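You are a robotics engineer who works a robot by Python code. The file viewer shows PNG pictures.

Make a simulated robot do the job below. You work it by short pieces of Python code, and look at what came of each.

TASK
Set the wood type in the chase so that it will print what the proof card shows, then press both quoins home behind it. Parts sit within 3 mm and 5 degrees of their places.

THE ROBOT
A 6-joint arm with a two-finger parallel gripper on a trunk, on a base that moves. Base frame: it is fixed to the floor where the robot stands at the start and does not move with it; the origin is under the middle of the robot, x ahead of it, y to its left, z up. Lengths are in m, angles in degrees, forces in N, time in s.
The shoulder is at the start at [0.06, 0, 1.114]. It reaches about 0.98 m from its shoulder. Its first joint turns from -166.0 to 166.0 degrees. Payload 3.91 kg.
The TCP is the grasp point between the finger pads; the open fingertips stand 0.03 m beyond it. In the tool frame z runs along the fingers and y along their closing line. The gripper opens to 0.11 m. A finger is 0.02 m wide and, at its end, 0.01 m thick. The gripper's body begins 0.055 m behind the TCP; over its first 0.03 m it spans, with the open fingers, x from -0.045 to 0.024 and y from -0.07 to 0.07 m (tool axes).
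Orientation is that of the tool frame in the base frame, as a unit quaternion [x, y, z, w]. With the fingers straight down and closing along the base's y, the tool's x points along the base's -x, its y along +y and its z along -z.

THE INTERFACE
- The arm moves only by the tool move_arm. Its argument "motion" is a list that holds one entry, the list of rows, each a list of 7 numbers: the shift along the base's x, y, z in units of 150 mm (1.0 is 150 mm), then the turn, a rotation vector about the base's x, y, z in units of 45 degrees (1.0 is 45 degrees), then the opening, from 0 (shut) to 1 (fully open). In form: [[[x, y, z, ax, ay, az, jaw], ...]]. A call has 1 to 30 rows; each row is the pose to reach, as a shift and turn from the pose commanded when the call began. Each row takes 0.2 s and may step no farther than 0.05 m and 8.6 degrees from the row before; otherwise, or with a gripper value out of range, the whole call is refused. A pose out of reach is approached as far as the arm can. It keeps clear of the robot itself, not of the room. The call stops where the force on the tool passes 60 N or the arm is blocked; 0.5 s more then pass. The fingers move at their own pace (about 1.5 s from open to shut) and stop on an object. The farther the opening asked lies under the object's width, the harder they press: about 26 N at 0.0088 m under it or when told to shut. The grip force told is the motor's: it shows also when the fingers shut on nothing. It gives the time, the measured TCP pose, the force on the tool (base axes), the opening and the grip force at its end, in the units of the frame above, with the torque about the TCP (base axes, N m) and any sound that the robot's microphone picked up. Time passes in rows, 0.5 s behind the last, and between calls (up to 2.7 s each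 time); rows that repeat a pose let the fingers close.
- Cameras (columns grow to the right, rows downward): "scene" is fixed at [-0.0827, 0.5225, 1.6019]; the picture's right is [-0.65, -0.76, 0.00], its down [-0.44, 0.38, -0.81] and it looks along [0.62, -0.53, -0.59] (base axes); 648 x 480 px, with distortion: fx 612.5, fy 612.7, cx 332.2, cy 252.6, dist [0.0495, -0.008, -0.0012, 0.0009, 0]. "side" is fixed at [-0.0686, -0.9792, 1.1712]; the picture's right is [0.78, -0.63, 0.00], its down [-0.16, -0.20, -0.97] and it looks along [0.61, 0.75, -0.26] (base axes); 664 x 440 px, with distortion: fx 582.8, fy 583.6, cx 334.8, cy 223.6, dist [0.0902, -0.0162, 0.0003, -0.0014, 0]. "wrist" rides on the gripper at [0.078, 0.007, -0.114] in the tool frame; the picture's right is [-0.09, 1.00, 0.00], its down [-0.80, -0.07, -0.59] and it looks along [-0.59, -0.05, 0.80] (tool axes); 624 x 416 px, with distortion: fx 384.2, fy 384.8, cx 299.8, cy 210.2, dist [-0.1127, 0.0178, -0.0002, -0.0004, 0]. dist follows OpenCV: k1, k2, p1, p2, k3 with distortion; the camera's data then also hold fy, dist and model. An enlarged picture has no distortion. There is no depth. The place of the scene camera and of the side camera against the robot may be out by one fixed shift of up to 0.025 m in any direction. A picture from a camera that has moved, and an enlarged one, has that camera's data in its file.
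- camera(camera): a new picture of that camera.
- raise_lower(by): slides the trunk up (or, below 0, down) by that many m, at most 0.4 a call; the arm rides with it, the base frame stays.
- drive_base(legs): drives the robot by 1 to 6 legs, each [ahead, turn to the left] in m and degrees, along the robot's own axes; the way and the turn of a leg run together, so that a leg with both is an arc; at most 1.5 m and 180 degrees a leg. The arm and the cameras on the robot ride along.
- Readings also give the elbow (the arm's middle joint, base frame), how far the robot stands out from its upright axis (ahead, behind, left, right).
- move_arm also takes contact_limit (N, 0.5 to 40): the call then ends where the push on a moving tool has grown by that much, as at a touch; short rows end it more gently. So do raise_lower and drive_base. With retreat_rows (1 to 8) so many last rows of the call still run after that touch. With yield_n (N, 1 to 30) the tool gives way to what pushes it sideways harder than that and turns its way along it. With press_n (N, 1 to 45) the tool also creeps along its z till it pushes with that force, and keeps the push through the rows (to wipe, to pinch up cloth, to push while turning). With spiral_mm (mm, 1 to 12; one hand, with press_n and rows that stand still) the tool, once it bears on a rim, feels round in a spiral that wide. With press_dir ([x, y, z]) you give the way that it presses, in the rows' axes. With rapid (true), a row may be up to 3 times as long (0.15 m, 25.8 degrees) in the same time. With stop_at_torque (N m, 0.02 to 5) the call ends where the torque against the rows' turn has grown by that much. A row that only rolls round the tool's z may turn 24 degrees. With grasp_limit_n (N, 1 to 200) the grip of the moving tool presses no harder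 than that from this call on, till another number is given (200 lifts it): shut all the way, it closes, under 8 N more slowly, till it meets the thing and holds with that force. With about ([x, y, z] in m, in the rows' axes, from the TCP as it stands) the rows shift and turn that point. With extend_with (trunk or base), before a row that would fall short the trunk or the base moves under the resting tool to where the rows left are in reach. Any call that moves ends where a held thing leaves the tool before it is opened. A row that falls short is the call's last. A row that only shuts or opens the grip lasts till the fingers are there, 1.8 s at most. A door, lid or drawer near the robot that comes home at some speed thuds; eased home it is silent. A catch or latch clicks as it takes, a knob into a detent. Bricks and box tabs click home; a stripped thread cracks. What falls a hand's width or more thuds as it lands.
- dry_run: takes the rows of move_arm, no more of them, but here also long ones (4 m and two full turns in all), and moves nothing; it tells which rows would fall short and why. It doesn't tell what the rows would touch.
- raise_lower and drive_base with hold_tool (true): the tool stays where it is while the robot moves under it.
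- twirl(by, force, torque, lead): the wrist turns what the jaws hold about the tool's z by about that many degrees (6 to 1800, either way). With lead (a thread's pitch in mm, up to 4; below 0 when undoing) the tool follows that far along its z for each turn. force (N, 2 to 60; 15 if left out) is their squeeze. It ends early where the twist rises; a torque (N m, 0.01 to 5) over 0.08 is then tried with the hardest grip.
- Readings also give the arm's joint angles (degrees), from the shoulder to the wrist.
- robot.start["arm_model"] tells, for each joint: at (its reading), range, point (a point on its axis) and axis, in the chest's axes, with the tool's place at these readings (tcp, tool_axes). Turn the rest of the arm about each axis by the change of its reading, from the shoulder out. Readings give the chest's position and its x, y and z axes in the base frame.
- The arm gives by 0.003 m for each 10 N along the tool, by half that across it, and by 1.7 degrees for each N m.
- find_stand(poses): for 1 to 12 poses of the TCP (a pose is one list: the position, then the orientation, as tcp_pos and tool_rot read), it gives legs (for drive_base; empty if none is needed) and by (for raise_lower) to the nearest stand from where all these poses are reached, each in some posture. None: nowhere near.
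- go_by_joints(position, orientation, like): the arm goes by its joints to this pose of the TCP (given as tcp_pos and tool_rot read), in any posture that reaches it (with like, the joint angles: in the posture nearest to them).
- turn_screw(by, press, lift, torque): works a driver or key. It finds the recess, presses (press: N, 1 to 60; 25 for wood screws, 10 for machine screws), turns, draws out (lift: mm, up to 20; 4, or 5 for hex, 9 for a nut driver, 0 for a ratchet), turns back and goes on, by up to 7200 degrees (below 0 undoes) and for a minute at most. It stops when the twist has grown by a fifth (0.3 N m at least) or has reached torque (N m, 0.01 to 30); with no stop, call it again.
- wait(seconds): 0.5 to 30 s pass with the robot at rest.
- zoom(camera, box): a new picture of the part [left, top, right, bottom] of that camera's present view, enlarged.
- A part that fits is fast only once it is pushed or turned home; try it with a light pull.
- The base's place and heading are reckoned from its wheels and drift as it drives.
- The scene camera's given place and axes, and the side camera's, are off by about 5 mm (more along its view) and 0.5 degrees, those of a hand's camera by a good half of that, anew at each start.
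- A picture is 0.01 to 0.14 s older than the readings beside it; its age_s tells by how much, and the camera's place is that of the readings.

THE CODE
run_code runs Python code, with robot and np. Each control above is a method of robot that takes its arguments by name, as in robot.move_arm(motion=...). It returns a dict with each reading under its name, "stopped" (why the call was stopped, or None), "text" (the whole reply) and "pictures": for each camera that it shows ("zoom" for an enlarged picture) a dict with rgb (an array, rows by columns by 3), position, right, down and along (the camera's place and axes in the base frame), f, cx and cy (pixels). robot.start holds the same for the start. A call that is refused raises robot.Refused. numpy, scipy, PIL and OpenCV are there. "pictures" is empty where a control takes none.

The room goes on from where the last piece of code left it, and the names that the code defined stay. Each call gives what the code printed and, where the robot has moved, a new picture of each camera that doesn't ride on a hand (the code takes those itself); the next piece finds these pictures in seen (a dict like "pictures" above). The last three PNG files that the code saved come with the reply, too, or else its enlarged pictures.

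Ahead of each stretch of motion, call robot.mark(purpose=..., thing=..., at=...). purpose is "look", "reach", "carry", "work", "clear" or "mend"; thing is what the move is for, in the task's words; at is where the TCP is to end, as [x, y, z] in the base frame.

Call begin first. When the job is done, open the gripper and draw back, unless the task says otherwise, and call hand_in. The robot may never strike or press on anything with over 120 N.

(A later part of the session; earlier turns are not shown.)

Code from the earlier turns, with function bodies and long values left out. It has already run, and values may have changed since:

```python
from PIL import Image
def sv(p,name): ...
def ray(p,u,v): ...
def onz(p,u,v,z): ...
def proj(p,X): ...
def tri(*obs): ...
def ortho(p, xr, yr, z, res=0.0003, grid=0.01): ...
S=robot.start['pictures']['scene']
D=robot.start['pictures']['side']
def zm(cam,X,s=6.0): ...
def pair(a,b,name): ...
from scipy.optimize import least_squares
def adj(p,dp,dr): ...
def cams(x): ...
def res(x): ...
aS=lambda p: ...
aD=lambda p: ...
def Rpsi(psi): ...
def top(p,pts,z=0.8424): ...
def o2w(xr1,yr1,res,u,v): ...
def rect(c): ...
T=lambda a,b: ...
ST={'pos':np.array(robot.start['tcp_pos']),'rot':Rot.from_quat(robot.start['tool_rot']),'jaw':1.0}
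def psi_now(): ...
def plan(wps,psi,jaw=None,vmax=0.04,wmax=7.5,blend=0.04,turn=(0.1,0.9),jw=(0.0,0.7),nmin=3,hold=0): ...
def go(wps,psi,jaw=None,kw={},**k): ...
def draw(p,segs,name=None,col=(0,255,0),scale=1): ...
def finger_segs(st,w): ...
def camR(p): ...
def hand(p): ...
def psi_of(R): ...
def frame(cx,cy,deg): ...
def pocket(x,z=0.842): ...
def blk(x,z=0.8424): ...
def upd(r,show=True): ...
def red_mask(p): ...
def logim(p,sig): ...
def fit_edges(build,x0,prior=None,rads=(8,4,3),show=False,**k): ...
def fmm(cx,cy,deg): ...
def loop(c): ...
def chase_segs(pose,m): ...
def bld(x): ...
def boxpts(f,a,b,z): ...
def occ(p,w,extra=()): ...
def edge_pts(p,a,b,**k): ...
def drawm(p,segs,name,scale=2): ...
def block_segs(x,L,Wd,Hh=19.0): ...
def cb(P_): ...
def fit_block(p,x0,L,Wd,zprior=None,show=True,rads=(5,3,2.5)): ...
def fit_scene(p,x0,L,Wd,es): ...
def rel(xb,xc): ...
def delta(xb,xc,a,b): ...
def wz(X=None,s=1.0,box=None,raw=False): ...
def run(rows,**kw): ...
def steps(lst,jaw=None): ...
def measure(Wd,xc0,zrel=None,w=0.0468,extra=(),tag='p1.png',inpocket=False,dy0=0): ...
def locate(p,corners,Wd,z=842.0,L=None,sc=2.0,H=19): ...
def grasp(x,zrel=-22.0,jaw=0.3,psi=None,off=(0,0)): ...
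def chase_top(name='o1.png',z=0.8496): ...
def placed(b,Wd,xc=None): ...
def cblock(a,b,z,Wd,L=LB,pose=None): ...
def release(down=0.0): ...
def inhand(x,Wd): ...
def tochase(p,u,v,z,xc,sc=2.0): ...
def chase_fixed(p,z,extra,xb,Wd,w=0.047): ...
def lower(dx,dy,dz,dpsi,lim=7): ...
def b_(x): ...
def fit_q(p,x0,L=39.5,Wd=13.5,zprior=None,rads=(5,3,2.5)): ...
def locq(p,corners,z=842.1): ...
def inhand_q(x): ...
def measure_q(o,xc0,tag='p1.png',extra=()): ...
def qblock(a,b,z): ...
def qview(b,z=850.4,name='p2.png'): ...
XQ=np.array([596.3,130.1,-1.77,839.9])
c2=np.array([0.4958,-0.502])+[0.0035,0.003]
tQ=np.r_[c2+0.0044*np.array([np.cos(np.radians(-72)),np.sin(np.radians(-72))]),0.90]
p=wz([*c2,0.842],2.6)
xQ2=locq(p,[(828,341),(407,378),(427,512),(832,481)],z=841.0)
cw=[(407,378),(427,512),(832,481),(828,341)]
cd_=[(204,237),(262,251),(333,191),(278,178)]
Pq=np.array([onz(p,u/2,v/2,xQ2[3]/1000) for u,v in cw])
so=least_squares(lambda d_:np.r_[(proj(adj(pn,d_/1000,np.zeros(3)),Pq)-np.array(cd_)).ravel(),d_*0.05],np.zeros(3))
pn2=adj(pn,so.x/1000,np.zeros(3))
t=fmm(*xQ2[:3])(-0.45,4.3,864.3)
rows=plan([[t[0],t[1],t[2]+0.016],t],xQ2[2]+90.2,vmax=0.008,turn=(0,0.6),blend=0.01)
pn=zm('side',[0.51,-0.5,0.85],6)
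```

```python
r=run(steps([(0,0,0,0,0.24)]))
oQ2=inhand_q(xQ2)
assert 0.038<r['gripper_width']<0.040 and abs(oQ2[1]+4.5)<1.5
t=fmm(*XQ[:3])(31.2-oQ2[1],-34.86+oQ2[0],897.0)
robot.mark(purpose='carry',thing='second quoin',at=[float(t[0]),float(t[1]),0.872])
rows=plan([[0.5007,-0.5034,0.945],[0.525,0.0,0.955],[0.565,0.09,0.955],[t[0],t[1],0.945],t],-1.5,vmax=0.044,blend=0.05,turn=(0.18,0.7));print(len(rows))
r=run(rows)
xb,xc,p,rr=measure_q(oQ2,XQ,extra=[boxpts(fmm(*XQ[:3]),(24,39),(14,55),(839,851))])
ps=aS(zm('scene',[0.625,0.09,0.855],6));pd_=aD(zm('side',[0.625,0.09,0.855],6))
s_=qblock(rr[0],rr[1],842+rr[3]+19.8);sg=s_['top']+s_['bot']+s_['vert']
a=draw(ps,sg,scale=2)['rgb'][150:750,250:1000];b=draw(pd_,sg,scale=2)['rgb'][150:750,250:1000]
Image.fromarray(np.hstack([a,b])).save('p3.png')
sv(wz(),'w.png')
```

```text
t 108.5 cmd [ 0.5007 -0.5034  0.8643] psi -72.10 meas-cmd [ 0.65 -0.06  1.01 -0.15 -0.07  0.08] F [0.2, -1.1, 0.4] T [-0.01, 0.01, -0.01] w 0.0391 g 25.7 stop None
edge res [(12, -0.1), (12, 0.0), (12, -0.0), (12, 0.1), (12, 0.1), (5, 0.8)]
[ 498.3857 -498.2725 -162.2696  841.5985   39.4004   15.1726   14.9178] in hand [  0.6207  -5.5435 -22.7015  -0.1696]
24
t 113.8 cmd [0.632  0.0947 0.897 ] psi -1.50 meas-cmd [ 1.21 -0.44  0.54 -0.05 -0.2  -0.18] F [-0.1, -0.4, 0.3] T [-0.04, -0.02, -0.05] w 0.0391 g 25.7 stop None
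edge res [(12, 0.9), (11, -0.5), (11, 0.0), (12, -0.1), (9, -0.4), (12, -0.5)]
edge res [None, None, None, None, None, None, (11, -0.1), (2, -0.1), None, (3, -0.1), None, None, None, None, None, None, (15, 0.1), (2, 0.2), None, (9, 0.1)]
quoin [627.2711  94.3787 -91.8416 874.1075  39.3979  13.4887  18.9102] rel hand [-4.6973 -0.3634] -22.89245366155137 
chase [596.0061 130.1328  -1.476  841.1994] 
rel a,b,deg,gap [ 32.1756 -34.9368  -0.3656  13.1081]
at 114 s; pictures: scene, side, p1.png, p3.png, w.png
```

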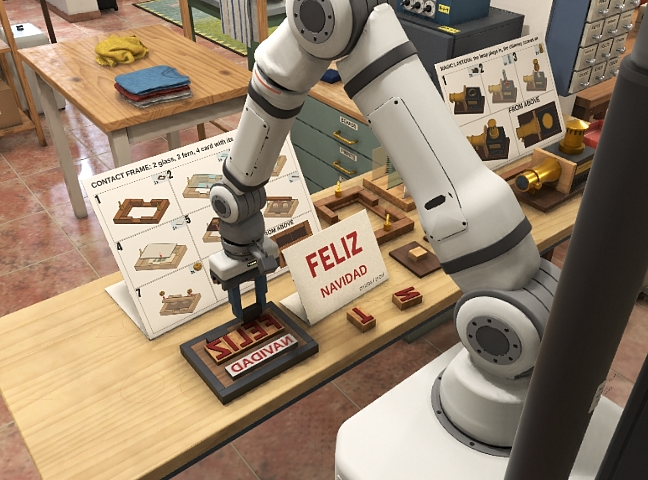

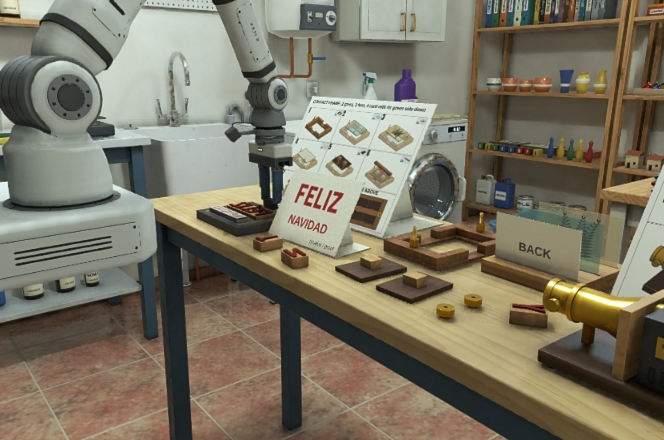

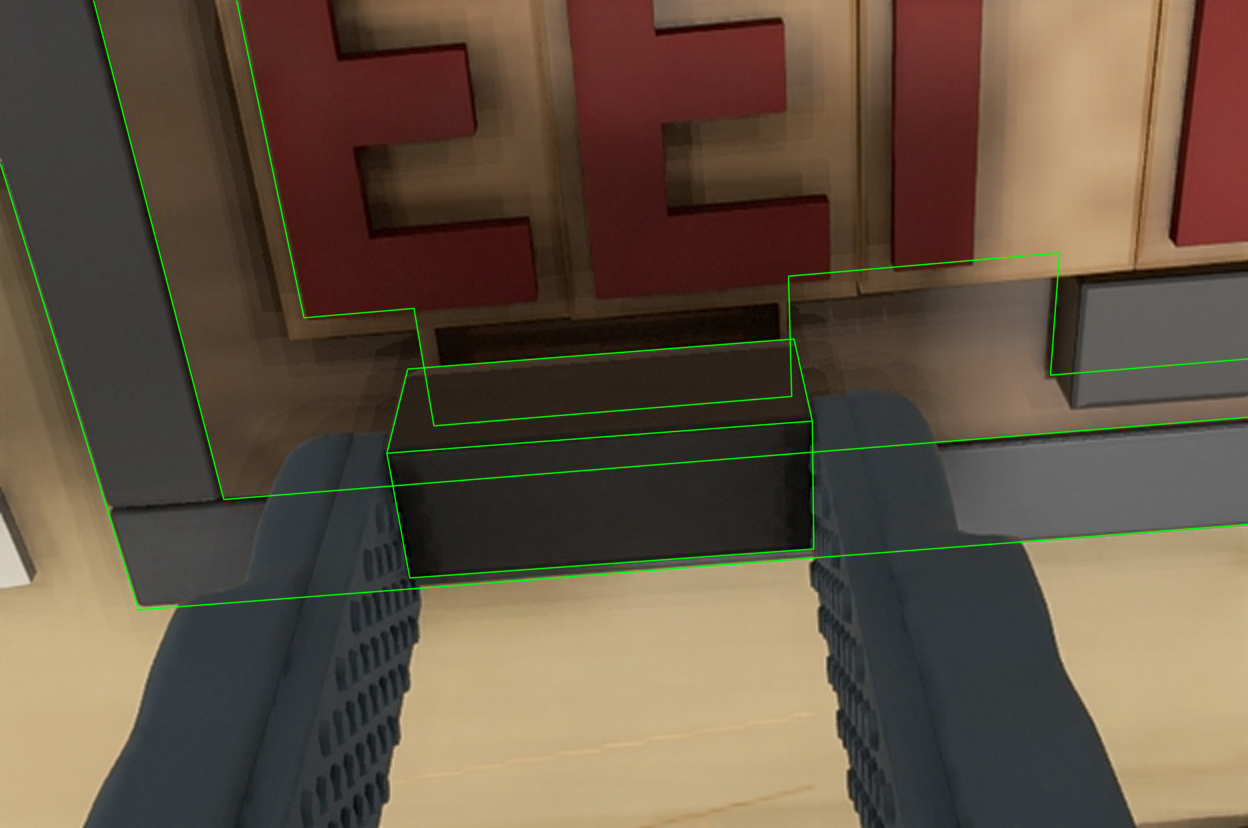

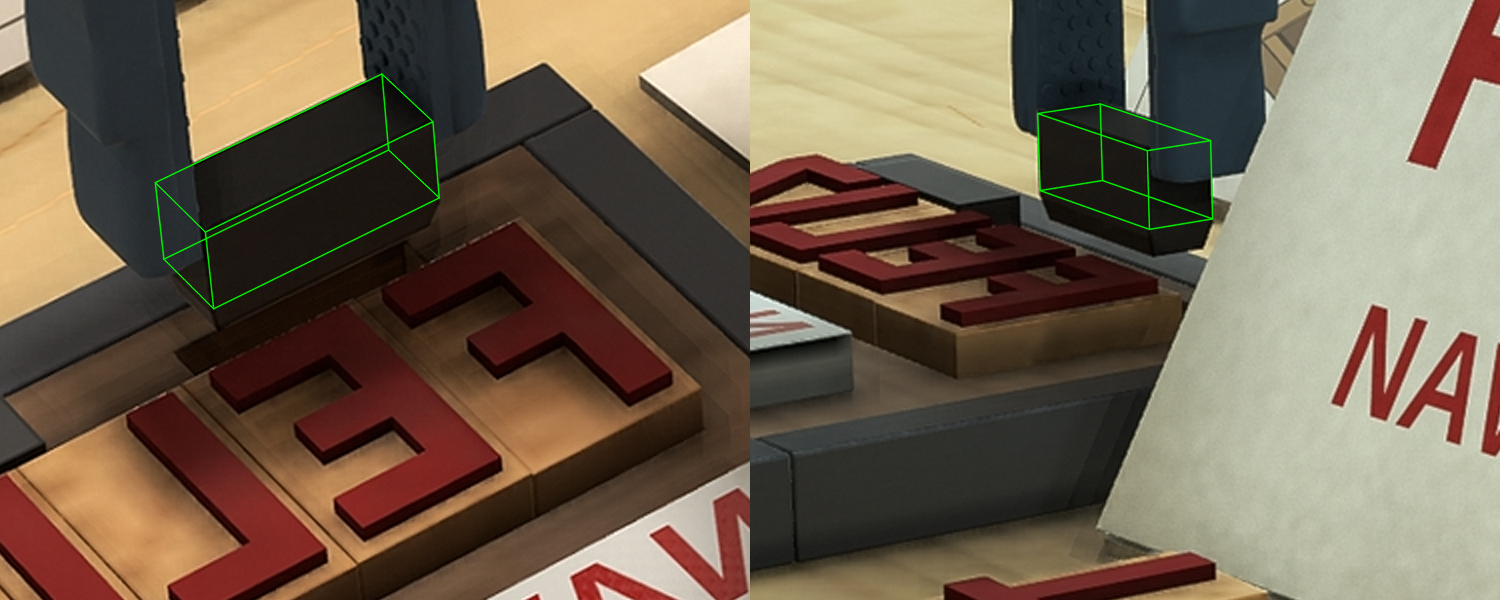

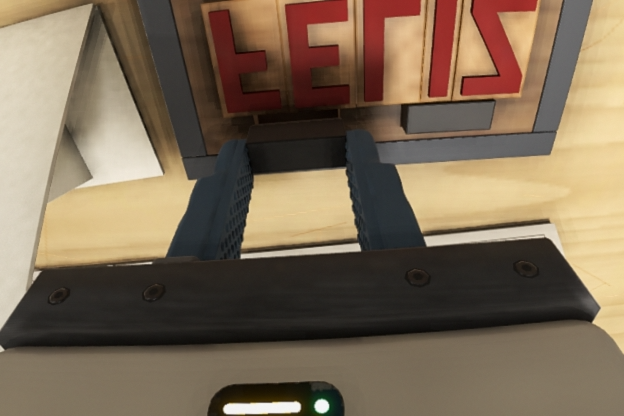

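```python
r=lower(-0.85,0.05,25.8,0.15,lim=9)
qview(-34.86,851.5)
```

```text
t 116.5 cmd [0.6311 0.0948 0.8712] psi -1.35 meas-cmd [ 0.29 -0.82  2.14 -0.05 -0.13 -0.31] F [-1.6, -1.0, 2.5] T [-0.05, 0.06, -0.06] w 0.0391 g 25.6 stop None
heard: snap
at 117 s; pictures: scene, side, p2.png
```

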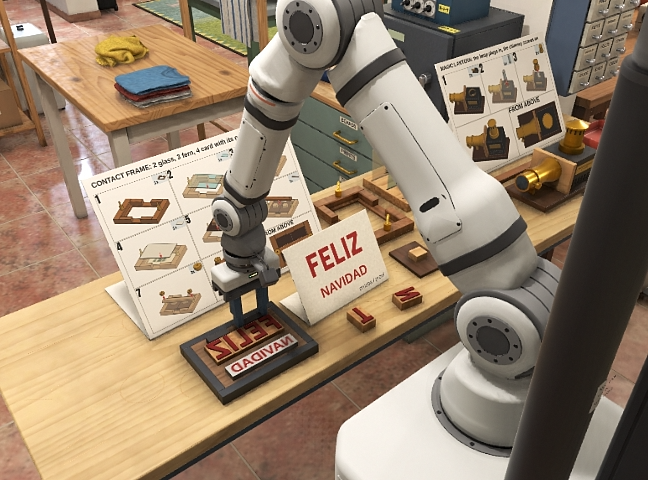

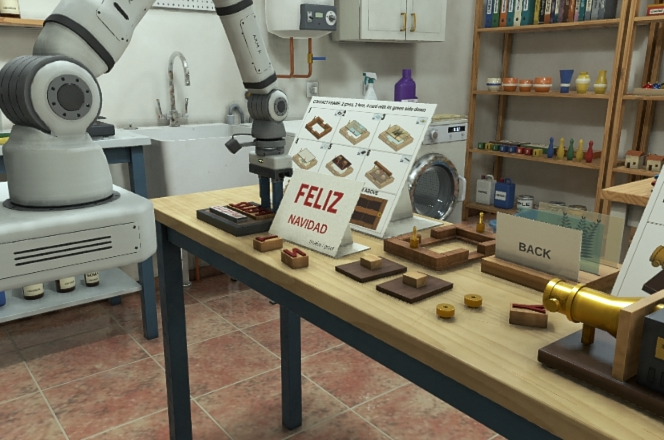

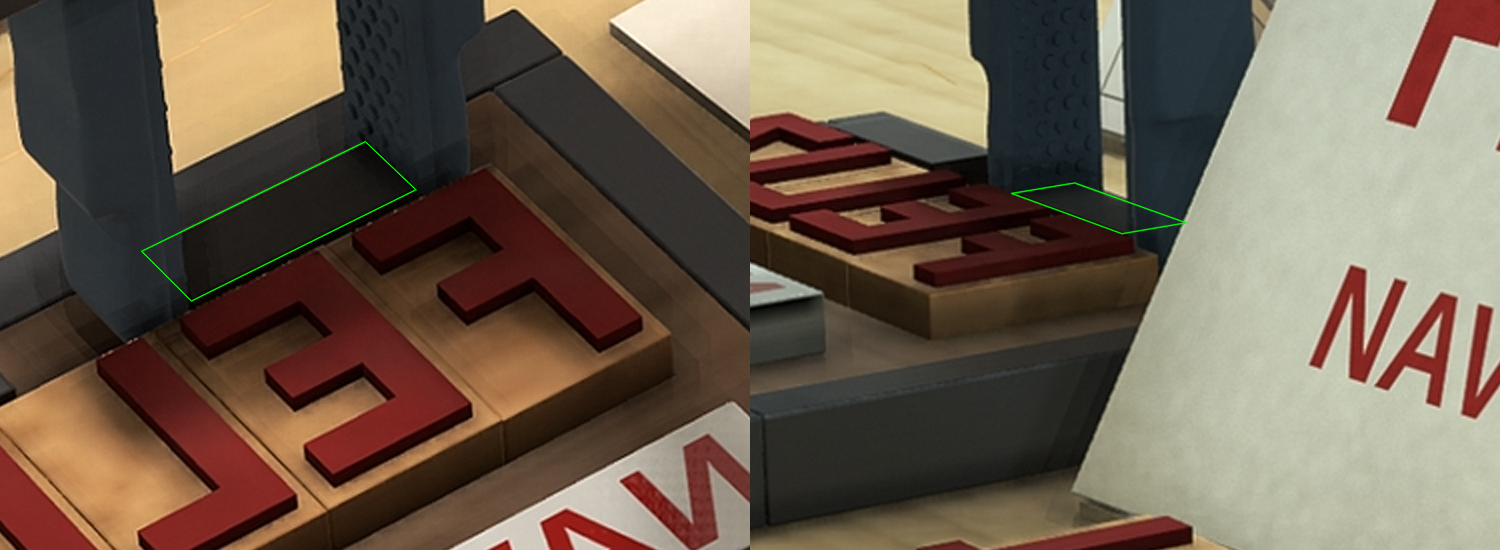

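```python
robot.mark(purpose='work',thing='second quoin',at=[0.631,0.095,0.869])
r=run(steps([(0,0,-1.2,0),(0,0,-2.7,0),(0,0,-2.7,0),(0,0,-2.7,0)]),contact_limit=22);print(r.get('mean force'))
r=run(steps([(0,0,2.5,0),(0,0,5,0),(0,0,6.3,0),(0,0,6.3,0),(0,0,6.3,0),(0,0,6.3,0)]));print(r.get('mean force'))
qview(-34.86,851.5)
```

```text
t 117.5 cmd [0.6311 0.0948 0.8685] psi -1.35 meas-cmd [ 0.24 -0.85  4.87 -0.03 -0.17 -0.31] F [-1.6, 0.4, 7.9] T [-0.03, 0.07, -0.01] w 0.0391 g 25.8 stop None
[-0.93, -0.67, 8.73]
t 118.8 cmd [0.6311 0.0948 0.8748] psi -1.35 meas-cmd [ 0.23 -0.82 -1.44 -0.1  -0.22 -0.31] F [1.9, -1.8, -6.9] T [-0.05, -0.04, 0.01] w 0.0391 g 25.9 stop None
[1.26, -2.43, -7.35]
at 119 s; pictures: scene, side, p2.png
```

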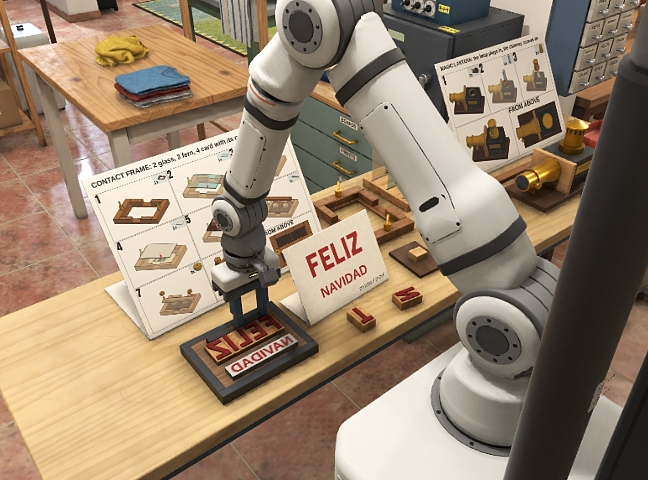

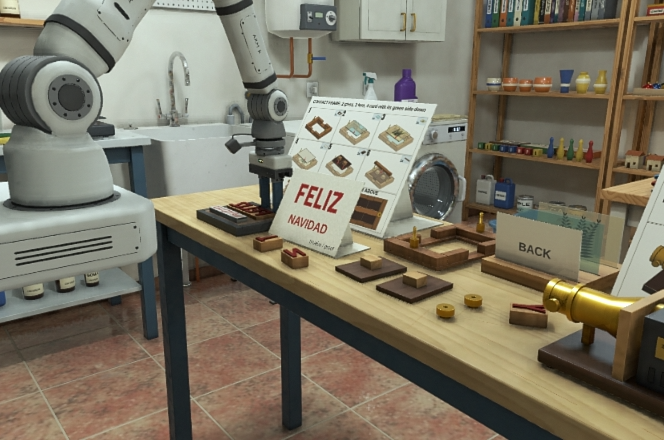

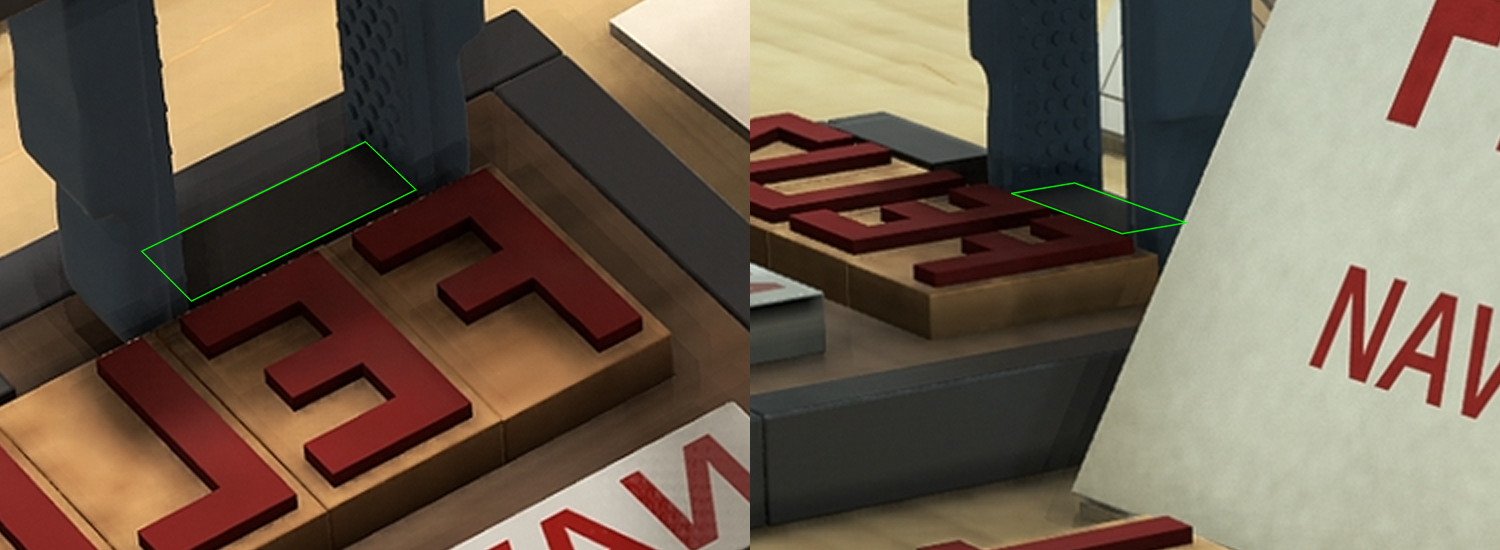

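```python
robot.mark(purpose='clear',thing='second quoin',at=[0.54,0.07,1.03])
r=run(steps([(0,0,-2.4,0),(0,0,-2.4,0,0.42),(0,0,2,0,0.42),(0,0,12,0,0.42),(0,0,22,0,0.42)]))
r=go([[0.628,0.095,0.97],[0.54,0.07,1.03]],-1.35,jaw=1.0,vmax=0.035,blend=0.05,jw=(0.3,1.0),hold=2)
ps=chase_top()
pair(robot.zoom(camera='scene',box=[170,215,400,410])['pictures']['zoom'],zm('side',[0.6,0.12,0.85],6),'p2.png')
# compare the whole table with the start
S2=robot.camera(camera='scene')['pictures']['scene'];D2=robot.camera(camera='side')['pictures']['side']
df=lambda a,b:{'rgb':np.clip(np.abs(np.asarray(a['rgb']).astype(int)-np.asarray(b['rgb']).astype(int))*3,0,255).astype(np.uint8)}
pair(df(S,S2),df(D,D2),'p3.png')
```

```text
t 120.5 cmd [0.6311 0.0948 0.8968] psi -1.35 meas-cmd [ 1.52 -1.48  1.45 -0.24 -0.27  0.18] F [0.1, 0.7, 1.3] T [-0.02, 0.0, -0.04] w 0.0459 g 0.0 stop None
t 122.4 cmd [0.54 0.07 1.03] psi -1.35 meas-cmd [ 0.1   0.38  1.56 -0.26 -0.27 -0.28] F [0.0, 0.5, 0.1] T [0.0, 0.0, 0.03] w 0.1097 g 0.0 stop None
at 122 s; pictures: scene, side, o1.png, p2.png, p3.png
```

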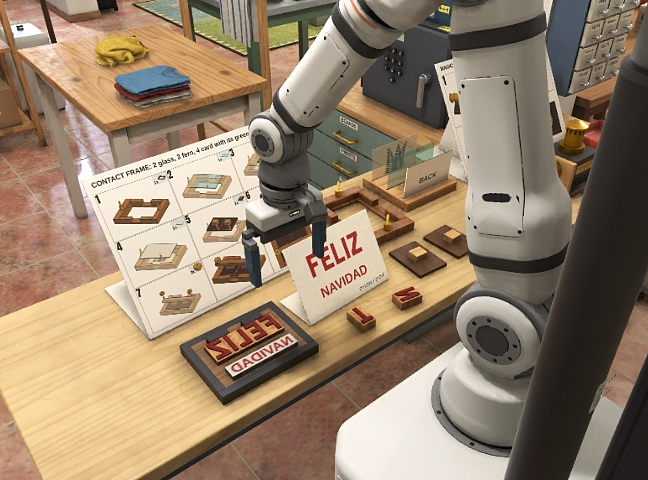

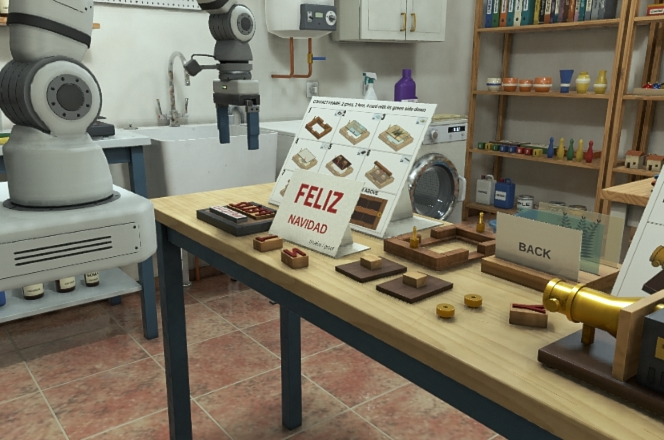

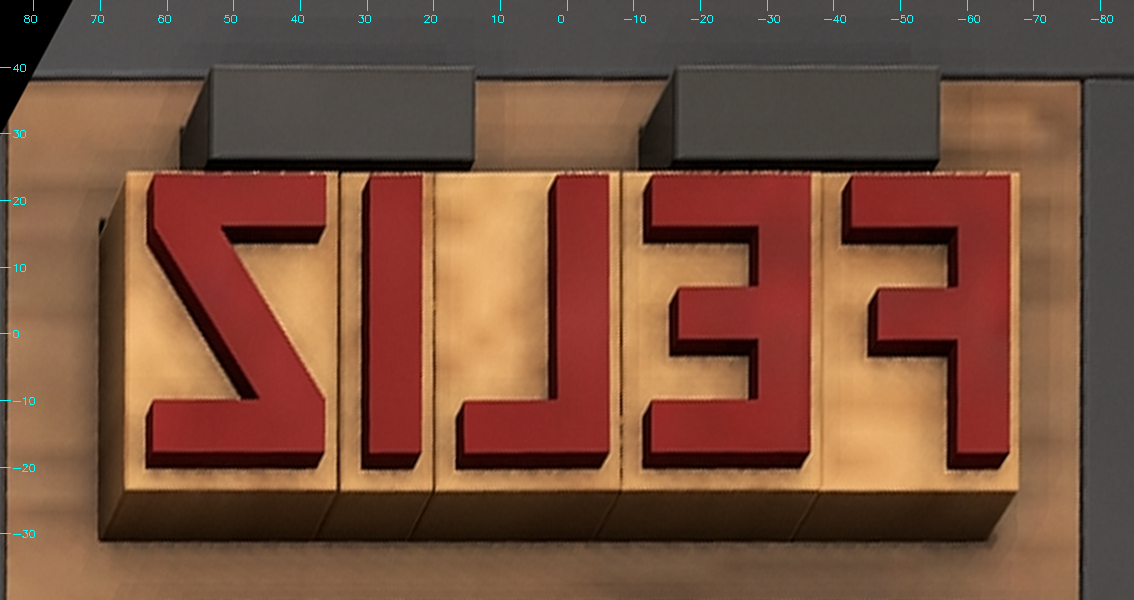

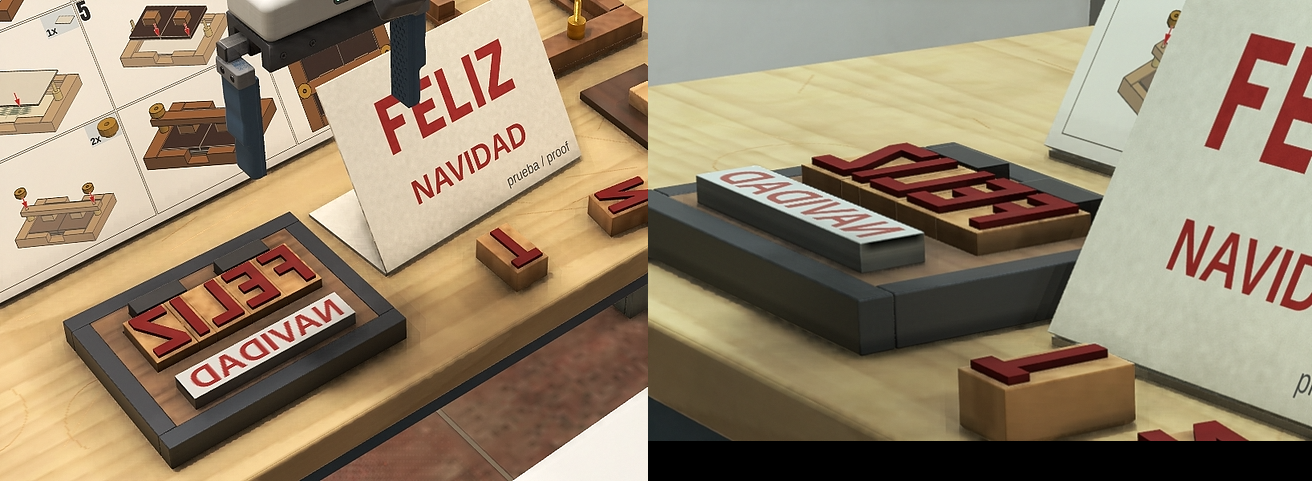

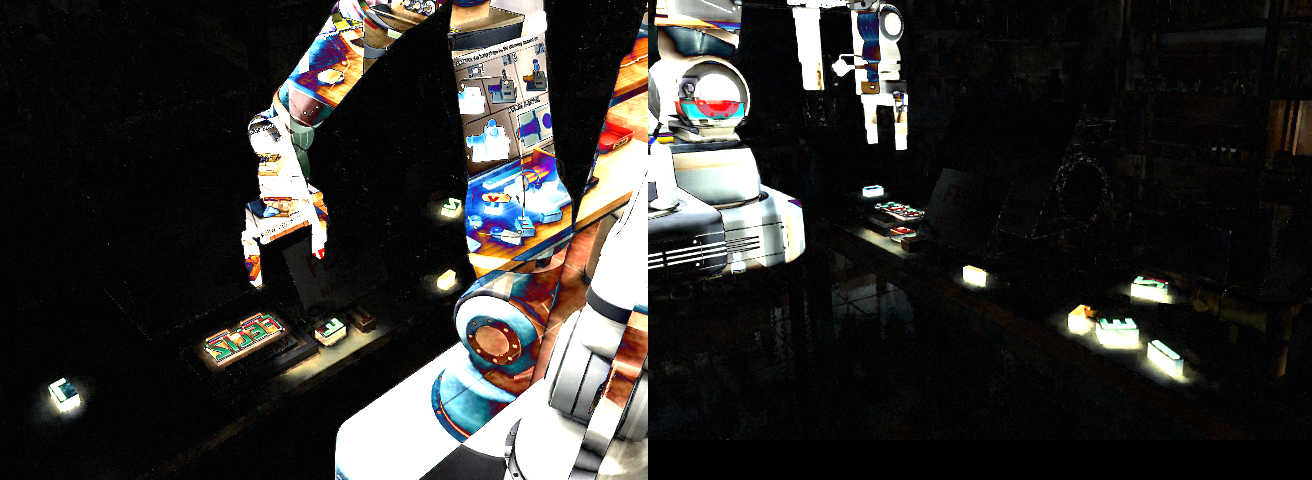

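Request:
hand_in()

```text
Handed in.
```

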